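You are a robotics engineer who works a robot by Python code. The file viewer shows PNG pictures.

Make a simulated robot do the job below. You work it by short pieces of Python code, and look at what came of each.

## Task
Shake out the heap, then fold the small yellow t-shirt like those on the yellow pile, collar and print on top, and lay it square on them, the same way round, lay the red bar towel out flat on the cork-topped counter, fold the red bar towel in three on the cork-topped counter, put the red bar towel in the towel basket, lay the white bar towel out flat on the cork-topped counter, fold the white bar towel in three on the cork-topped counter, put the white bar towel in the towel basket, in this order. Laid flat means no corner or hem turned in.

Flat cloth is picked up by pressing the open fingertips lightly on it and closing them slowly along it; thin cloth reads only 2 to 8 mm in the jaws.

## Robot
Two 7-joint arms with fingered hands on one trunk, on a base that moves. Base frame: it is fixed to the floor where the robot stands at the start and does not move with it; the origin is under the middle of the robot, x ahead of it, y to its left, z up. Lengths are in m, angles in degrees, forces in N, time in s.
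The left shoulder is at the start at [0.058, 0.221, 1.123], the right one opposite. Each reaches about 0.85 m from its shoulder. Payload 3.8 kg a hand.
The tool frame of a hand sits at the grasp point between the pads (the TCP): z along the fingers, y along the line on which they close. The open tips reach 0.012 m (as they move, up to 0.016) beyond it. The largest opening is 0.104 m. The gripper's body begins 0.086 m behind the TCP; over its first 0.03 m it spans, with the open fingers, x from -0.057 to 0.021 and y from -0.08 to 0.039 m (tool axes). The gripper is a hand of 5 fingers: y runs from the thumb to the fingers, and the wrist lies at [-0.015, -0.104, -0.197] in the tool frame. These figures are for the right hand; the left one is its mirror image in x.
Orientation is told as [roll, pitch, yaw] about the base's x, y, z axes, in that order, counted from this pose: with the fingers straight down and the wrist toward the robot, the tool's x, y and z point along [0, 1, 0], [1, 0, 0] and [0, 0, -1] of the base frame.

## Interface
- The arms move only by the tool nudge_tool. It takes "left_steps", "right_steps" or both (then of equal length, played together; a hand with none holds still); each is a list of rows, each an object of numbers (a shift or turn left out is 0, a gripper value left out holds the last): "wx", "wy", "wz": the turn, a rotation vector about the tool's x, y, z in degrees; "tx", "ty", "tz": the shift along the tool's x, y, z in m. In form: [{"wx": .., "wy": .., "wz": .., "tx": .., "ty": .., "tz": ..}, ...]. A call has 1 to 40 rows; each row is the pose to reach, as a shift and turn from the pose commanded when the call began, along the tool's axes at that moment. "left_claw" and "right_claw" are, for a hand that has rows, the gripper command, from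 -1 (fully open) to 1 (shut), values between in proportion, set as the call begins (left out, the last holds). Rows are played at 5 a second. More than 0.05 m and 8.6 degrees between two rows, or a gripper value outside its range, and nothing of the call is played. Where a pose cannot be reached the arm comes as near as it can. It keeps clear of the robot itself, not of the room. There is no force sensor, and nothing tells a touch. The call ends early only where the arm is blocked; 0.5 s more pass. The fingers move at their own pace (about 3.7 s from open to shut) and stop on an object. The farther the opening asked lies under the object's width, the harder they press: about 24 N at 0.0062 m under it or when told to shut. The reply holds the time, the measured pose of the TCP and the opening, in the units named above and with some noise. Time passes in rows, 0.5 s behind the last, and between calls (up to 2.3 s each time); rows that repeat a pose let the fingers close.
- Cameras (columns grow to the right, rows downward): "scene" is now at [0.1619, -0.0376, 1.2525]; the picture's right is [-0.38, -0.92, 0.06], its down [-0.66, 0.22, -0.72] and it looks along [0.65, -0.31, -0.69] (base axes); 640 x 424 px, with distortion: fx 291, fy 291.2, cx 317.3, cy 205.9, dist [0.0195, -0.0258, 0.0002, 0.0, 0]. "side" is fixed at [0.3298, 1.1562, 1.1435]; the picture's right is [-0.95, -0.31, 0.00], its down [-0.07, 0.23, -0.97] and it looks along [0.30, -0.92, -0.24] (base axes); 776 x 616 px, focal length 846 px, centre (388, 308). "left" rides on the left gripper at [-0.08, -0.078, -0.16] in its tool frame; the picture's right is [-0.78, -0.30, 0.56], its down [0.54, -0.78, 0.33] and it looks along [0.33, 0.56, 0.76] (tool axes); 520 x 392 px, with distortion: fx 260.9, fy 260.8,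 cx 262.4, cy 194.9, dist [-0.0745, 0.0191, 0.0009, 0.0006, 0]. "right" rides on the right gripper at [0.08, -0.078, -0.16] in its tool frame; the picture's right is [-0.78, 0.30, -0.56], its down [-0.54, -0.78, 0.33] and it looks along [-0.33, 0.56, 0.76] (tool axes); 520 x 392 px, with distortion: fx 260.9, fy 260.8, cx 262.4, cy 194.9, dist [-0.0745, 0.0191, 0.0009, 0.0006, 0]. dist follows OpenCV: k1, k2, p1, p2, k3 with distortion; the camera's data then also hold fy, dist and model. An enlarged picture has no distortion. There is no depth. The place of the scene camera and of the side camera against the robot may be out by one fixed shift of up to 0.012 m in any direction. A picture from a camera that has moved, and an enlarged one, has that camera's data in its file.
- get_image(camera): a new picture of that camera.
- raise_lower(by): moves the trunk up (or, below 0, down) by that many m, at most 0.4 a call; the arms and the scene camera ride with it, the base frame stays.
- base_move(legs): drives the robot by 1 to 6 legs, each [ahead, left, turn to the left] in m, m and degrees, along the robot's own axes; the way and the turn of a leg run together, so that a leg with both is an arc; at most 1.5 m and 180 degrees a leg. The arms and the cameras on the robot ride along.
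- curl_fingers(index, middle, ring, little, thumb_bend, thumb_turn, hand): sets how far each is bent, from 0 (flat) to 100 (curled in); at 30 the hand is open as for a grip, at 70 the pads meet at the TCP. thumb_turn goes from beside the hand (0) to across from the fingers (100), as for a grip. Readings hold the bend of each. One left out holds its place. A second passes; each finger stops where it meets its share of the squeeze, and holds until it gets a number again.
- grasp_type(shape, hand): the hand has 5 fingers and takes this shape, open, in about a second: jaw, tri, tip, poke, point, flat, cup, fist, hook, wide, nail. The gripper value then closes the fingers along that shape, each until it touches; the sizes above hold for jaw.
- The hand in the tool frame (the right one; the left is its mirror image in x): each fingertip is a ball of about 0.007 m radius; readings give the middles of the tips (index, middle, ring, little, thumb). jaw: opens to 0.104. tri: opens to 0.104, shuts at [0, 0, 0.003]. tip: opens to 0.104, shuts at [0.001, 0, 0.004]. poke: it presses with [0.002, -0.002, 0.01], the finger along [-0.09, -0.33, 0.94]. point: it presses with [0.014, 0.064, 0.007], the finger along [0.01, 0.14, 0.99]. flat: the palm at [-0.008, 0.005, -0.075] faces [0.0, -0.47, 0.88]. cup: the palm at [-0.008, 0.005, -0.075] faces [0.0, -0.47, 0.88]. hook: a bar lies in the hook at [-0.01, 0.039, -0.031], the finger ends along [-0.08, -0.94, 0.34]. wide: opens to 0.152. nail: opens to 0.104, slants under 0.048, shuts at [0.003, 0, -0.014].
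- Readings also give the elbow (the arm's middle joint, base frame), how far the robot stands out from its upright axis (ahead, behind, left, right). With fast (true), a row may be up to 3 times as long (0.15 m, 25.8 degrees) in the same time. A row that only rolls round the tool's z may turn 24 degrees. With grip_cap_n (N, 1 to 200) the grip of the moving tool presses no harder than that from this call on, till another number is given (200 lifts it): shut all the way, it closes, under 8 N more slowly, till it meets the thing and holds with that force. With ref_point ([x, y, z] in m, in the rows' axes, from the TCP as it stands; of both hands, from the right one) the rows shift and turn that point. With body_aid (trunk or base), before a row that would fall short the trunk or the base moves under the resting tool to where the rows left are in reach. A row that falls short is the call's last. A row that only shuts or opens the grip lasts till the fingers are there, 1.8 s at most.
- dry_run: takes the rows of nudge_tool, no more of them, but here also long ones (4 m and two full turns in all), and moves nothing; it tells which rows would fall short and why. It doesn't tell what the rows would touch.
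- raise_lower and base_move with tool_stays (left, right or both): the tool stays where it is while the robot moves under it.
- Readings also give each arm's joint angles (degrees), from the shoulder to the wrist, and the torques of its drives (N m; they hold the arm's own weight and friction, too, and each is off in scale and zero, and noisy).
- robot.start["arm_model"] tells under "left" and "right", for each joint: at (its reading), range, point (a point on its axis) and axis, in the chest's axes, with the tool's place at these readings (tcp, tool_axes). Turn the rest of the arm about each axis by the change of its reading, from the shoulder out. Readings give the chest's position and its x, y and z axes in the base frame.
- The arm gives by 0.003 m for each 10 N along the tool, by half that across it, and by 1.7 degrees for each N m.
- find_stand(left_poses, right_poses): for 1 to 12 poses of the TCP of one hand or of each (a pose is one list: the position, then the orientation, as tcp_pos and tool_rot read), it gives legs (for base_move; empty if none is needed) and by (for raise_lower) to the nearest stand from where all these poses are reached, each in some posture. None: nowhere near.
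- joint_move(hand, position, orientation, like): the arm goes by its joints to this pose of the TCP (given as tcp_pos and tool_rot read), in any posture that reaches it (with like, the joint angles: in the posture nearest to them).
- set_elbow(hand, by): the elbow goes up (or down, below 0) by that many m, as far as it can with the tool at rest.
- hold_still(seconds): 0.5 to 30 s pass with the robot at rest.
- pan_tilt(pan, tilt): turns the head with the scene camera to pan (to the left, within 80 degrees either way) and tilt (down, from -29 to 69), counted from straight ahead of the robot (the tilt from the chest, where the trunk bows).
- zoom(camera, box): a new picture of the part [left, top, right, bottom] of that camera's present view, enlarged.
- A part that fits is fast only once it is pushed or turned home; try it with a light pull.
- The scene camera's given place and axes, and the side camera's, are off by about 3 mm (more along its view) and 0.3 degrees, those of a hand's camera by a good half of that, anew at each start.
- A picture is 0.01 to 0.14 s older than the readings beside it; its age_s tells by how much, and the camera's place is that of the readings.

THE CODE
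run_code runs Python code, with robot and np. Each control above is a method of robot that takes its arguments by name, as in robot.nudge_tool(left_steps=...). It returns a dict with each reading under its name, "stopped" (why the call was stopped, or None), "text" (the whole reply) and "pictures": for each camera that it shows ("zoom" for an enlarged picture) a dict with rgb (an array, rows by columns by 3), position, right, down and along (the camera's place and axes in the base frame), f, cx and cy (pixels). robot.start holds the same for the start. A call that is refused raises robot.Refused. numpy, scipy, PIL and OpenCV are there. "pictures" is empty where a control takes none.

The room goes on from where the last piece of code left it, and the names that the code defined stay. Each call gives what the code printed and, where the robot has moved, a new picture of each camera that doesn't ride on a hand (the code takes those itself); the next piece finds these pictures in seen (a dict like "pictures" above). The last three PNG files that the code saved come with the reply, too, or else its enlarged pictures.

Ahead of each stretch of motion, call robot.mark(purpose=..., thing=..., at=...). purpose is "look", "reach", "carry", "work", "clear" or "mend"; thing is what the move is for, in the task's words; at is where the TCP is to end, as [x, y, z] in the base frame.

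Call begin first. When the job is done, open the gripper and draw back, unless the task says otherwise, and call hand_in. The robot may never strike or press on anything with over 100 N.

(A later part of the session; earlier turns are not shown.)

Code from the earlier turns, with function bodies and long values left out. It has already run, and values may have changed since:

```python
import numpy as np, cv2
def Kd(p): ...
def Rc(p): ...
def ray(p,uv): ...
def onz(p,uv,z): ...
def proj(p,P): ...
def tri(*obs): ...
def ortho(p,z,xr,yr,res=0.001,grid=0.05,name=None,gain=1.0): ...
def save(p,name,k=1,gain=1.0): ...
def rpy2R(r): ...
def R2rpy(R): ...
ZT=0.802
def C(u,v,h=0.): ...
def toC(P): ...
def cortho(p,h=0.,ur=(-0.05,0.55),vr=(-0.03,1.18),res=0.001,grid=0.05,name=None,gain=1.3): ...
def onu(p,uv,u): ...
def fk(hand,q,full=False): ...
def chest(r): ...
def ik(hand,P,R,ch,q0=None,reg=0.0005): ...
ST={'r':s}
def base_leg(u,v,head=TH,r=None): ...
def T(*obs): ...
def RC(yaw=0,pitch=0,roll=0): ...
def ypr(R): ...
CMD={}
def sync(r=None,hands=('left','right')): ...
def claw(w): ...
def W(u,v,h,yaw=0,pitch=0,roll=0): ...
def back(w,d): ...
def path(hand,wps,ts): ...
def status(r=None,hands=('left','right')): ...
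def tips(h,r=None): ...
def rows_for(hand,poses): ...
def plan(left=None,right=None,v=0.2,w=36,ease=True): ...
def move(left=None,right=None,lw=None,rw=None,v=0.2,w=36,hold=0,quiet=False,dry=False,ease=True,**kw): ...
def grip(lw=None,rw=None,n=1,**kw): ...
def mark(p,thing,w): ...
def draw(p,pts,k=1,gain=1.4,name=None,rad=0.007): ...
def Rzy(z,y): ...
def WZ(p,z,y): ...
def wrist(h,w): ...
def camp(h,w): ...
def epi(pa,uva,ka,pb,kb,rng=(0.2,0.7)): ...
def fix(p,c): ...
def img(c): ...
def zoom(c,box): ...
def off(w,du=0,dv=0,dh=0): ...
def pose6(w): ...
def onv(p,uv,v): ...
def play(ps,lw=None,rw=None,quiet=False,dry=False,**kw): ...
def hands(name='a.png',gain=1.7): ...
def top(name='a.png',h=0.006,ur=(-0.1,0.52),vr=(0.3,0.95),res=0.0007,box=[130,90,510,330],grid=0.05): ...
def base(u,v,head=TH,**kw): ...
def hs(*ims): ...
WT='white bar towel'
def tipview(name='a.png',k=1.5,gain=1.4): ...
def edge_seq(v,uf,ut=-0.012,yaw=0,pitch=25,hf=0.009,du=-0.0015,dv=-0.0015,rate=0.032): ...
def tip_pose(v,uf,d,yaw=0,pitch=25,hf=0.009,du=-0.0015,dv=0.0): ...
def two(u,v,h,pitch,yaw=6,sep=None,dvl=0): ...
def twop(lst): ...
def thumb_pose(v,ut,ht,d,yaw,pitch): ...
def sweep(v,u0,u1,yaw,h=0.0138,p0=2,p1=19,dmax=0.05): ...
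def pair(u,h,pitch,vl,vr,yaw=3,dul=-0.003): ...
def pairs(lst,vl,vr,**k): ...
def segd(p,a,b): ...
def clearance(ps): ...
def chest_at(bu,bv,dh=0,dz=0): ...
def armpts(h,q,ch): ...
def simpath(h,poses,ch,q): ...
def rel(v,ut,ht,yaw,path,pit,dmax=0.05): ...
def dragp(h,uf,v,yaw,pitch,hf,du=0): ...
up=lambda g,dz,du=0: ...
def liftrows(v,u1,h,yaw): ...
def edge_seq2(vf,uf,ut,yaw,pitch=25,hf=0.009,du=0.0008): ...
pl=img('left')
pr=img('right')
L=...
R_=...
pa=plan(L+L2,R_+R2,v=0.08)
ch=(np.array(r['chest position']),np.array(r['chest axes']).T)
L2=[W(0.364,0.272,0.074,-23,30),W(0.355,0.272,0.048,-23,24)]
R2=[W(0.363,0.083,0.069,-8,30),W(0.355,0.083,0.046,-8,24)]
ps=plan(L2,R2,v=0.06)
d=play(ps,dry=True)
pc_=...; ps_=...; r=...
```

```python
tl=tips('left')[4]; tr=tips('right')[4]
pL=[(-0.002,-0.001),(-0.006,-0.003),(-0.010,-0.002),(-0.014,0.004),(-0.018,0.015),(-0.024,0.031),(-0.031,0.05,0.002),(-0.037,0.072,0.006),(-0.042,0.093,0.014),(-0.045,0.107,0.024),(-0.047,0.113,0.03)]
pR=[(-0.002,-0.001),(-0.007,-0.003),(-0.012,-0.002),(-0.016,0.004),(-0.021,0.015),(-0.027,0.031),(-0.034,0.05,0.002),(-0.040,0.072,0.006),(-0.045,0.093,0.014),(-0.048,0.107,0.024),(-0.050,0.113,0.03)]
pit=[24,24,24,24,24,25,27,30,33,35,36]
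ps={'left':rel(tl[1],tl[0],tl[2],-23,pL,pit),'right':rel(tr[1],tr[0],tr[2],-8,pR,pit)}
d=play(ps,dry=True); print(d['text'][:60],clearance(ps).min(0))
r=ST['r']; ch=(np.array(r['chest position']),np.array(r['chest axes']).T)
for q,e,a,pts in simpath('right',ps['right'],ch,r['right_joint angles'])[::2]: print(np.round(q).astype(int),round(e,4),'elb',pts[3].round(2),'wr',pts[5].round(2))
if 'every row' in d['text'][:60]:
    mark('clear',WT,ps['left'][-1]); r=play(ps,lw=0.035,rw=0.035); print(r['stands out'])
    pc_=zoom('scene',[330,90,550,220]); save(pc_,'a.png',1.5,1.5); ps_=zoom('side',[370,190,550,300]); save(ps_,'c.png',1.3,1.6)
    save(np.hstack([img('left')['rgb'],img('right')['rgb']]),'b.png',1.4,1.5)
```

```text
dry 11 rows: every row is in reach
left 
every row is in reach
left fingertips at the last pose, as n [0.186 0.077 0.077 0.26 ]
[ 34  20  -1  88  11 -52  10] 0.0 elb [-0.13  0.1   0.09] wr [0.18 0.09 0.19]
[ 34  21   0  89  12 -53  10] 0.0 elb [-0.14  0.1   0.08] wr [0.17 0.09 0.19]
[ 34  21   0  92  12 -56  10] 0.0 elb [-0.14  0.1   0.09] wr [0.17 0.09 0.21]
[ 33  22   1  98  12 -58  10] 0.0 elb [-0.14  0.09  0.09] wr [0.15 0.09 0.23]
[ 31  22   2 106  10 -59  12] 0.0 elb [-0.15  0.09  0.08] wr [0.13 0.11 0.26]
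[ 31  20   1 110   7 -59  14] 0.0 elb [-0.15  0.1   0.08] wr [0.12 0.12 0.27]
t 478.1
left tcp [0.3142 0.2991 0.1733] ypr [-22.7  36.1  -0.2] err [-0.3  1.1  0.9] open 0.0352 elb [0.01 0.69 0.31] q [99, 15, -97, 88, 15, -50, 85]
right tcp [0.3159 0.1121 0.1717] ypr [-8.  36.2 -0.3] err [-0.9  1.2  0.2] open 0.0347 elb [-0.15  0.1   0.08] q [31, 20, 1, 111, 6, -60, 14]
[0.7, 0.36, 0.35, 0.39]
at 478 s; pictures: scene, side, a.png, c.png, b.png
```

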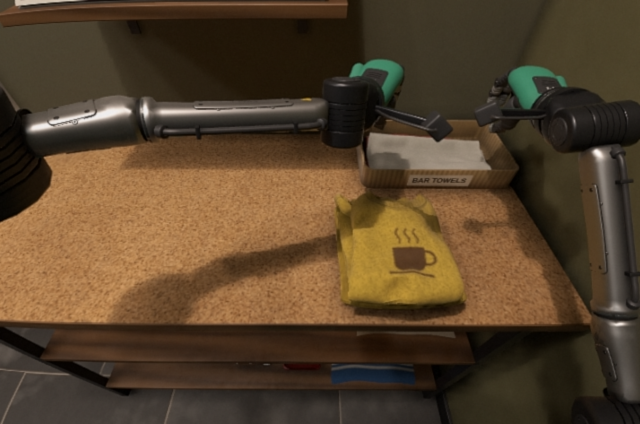

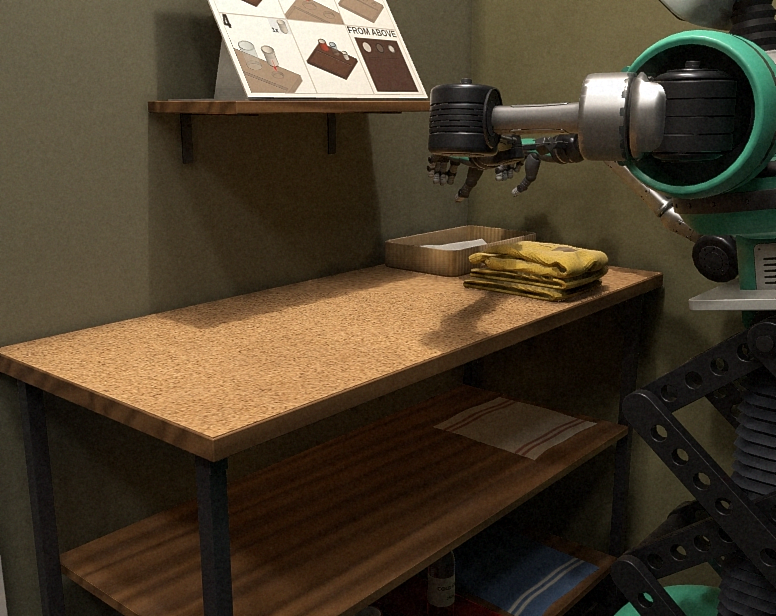

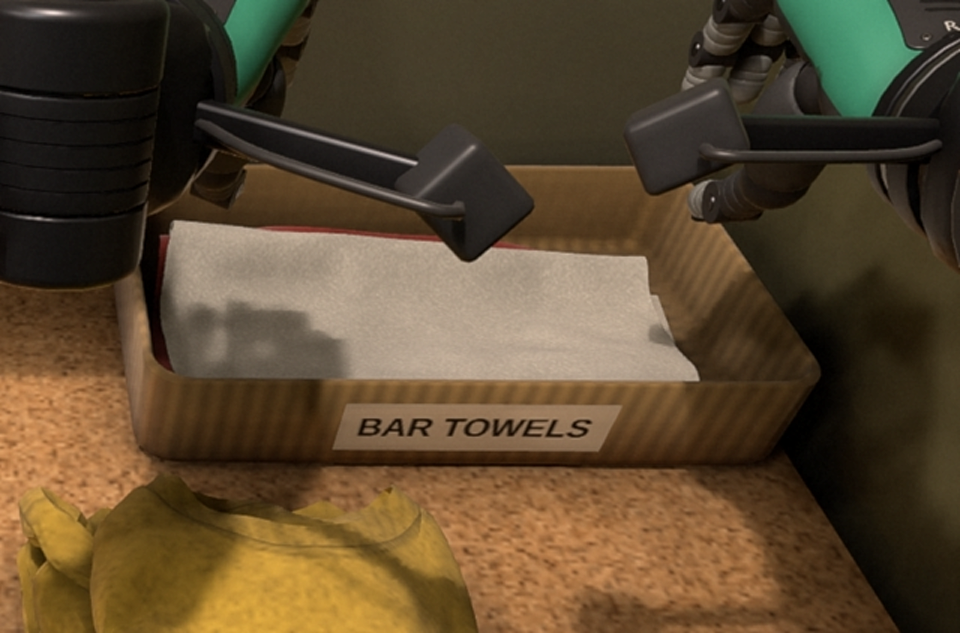

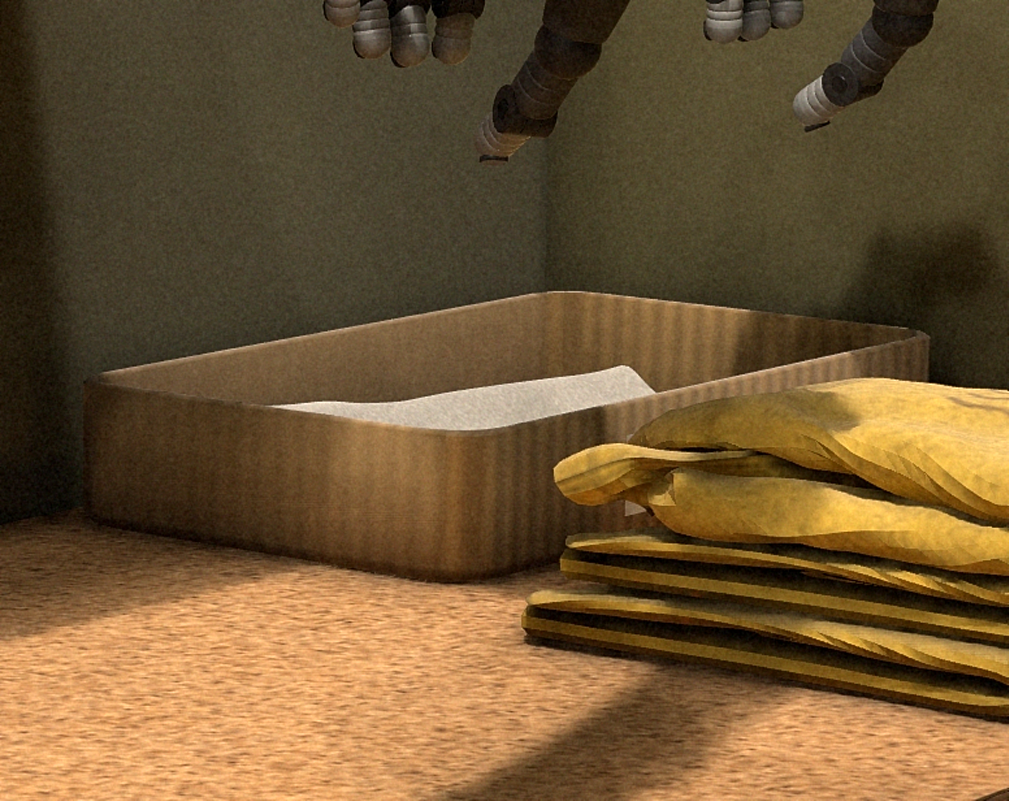

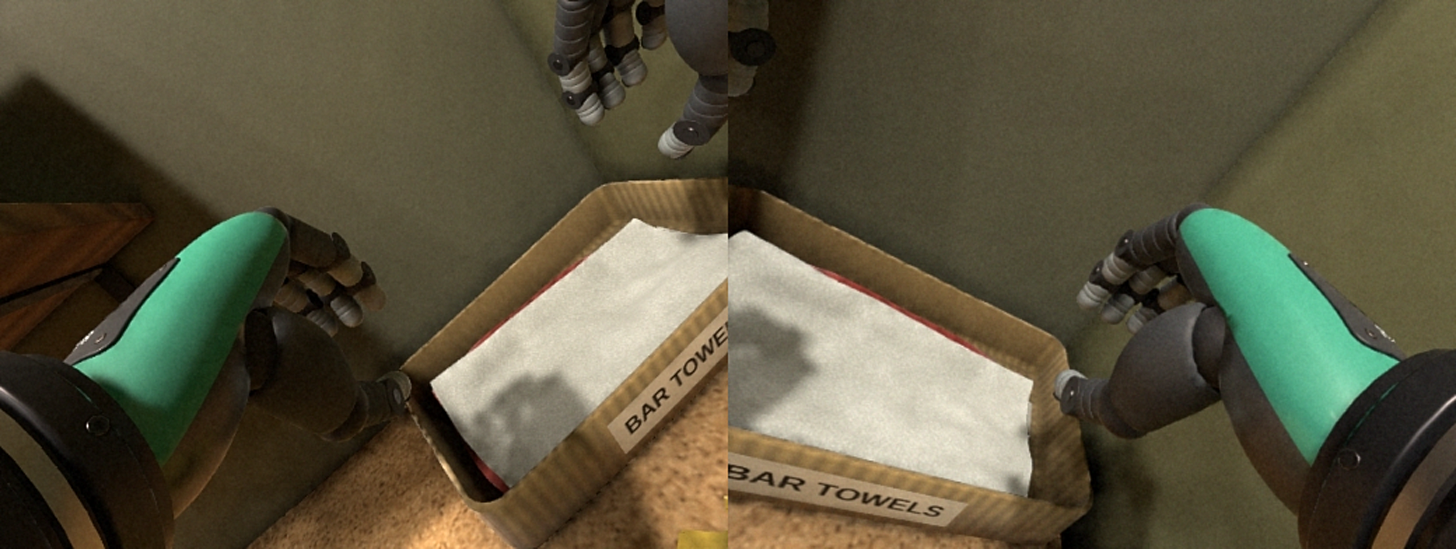

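```python
p=zoom('scene',[310,180,490,320]); save(p,'a.png',1.5,1.3)
cortho(p,0.07,ur=(-0.03,0.27),vr=(0.15,0.45),res=0.0004,grid=0.02,name='b.png',gain=1.3)
save(zoom('side',[450,225,630,315]),'c.png',1.4,1.3)
```

```text
at 478 s; pictures: a.png, b.png, c.png
```

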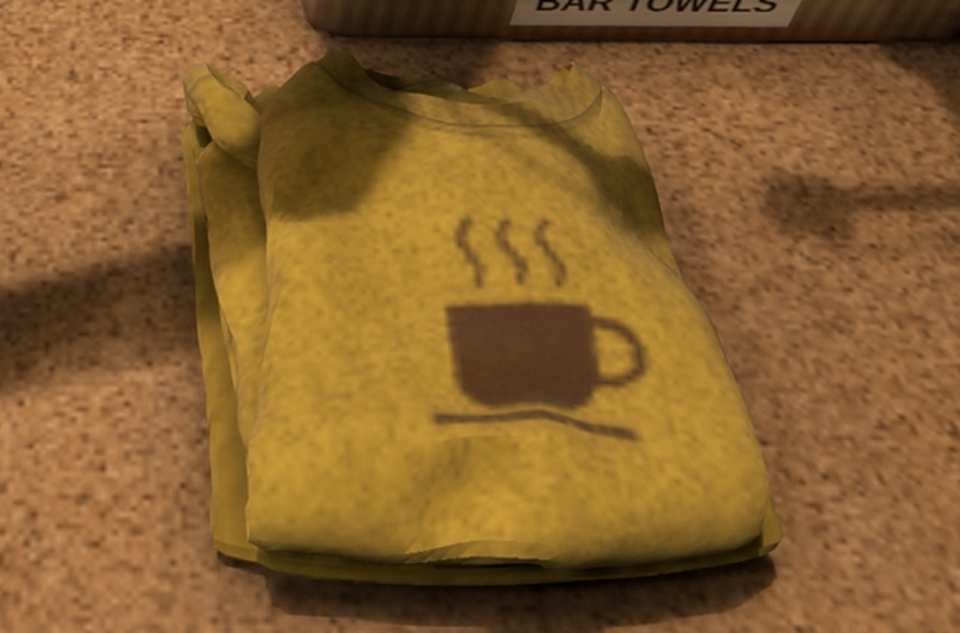

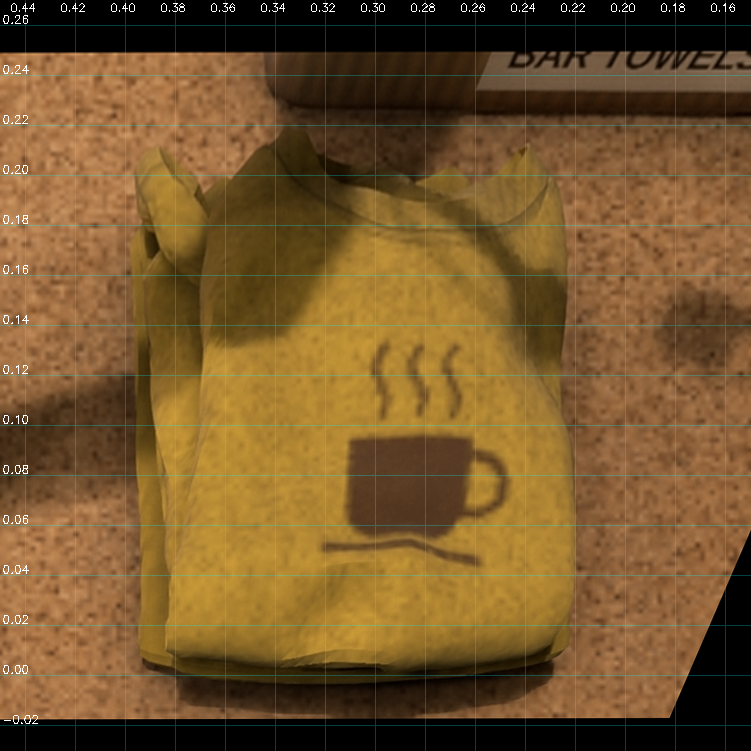

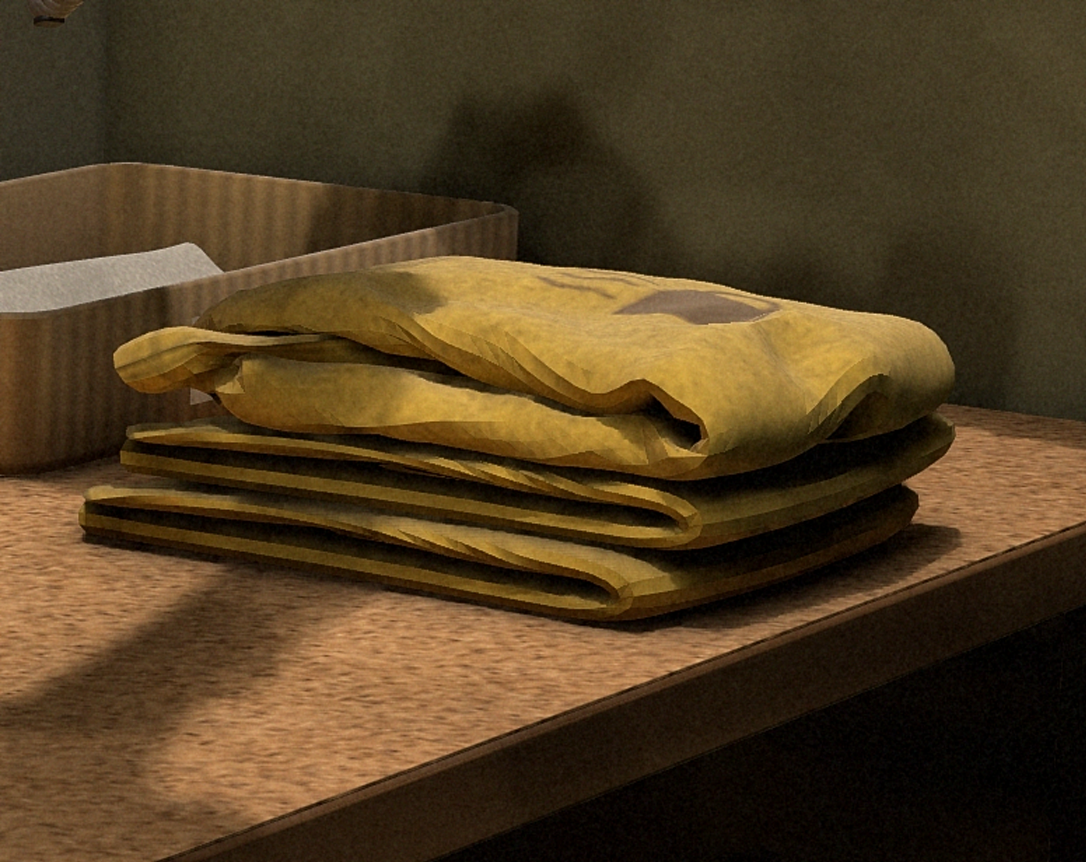

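```python
mark('clear',WT,W(-0.02,0.45,0.19))
r=base(-0.56,0.53)
l0,r0=toC(CMD['left'][0]),toC(CMD['right'][0])
L=[W(l0[0]-0.11,l0[1]+0.16,0.19,-14,36)]; R_=[W(r0[0]-0.11,r0[1]+0.10,0.19,2,36)]
ps=plan(L,R_,v=0.11); d=play(ps,dry=True); print(d['text'][:60],clearance(ps).min(0),len(ps['left']))
if 'every row' in d['text'][:60]:
    mark('clear',WT,L[-1]); r=play(ps,lw=0.104,rw=0.104); print(r['stands out'])
save(zoom('side',[360,200,680,330]),'a.png',1.4,1.3)
save(zoom('scene',[340,60,580,240]),'b.png',1.4,1.3)
```

```text
leg [-0.2283, 0.1071, -0.2] stopped None base [-0.5619  0.5335] -23.6
left tcp [0.0825 0.4012 0.1738] ypr [-23.2  36.1  -0.1] err [0. 0. 0.] open 0.0352 elb [-0.22  0.8   0.31] q [99, 15, -97, 88, 16, -50, 85]
right tcp [0.0825 0.2143 0.1728] ypr [-8.5 36.2 -0.3] err [0. 0. 0.] open 0.0347 elb [-0.38  0.21  0.08] q [31, 20, 1, 111, 7, -60, 14]
dry 10 rows: every row is in reach
left 
every row is in reach
left fingertips at the last pose, as n [0.191 0.082 0.082 0.269] 10
t 483.4
left tcp [-0.0262  0.5608  0.1891] ypr [-14.1  35.8  -0.2] err [ 1.  -0.8 -0.9] open 0.1014 elb [-0.28  0.95  0.32] q [100, 47, -97, 130, 13, -69, 89]
right tcp [-0.0264  0.3146  0.1897] ypr [ 1.8 36.1 -0. ] err [ 1.1 -0.2 -0.3] open 0.101 elb [-0.44  0.21  0.05] q [17, 19, -2, 137, 9, -70, 15]
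[0.61, 0.37, 0.47, 0.38]
at 483 s; pictures: scene, side, a.png, b.png
```

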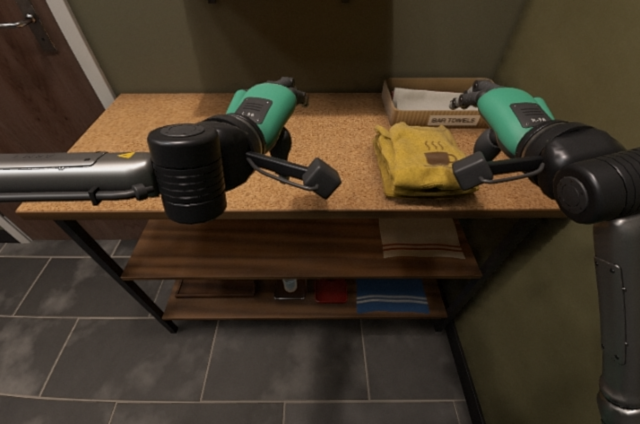

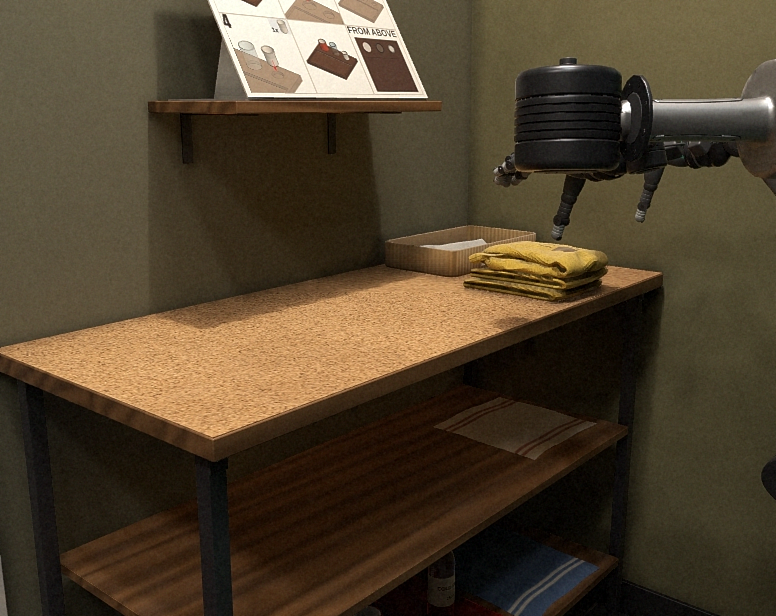

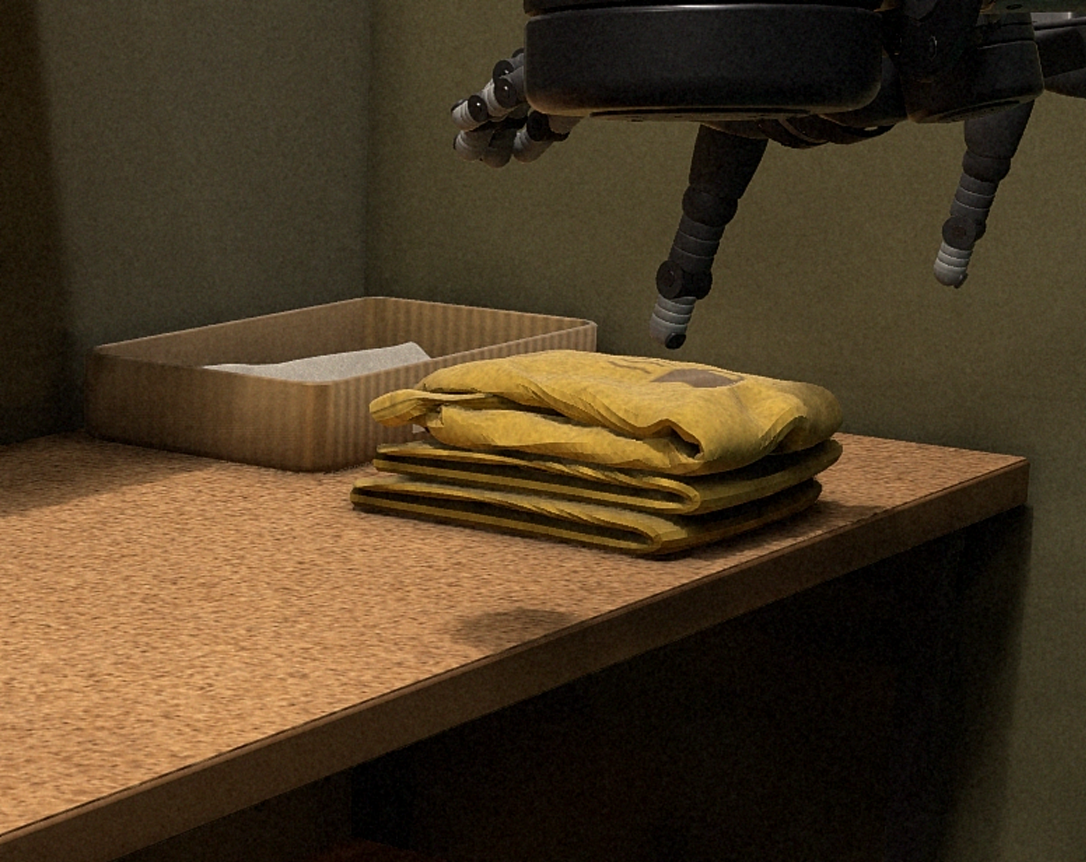

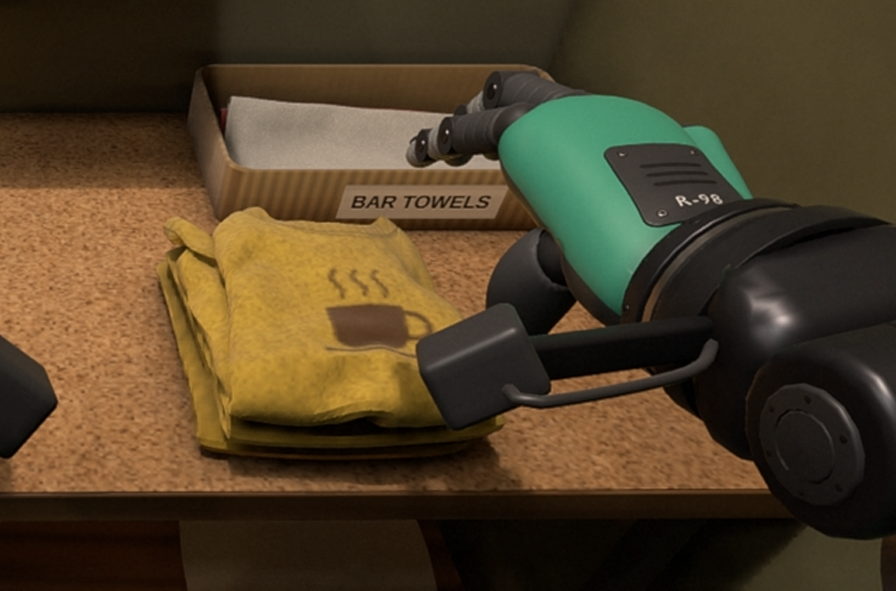

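Request:
hand_in()

```text
Handed in.
```

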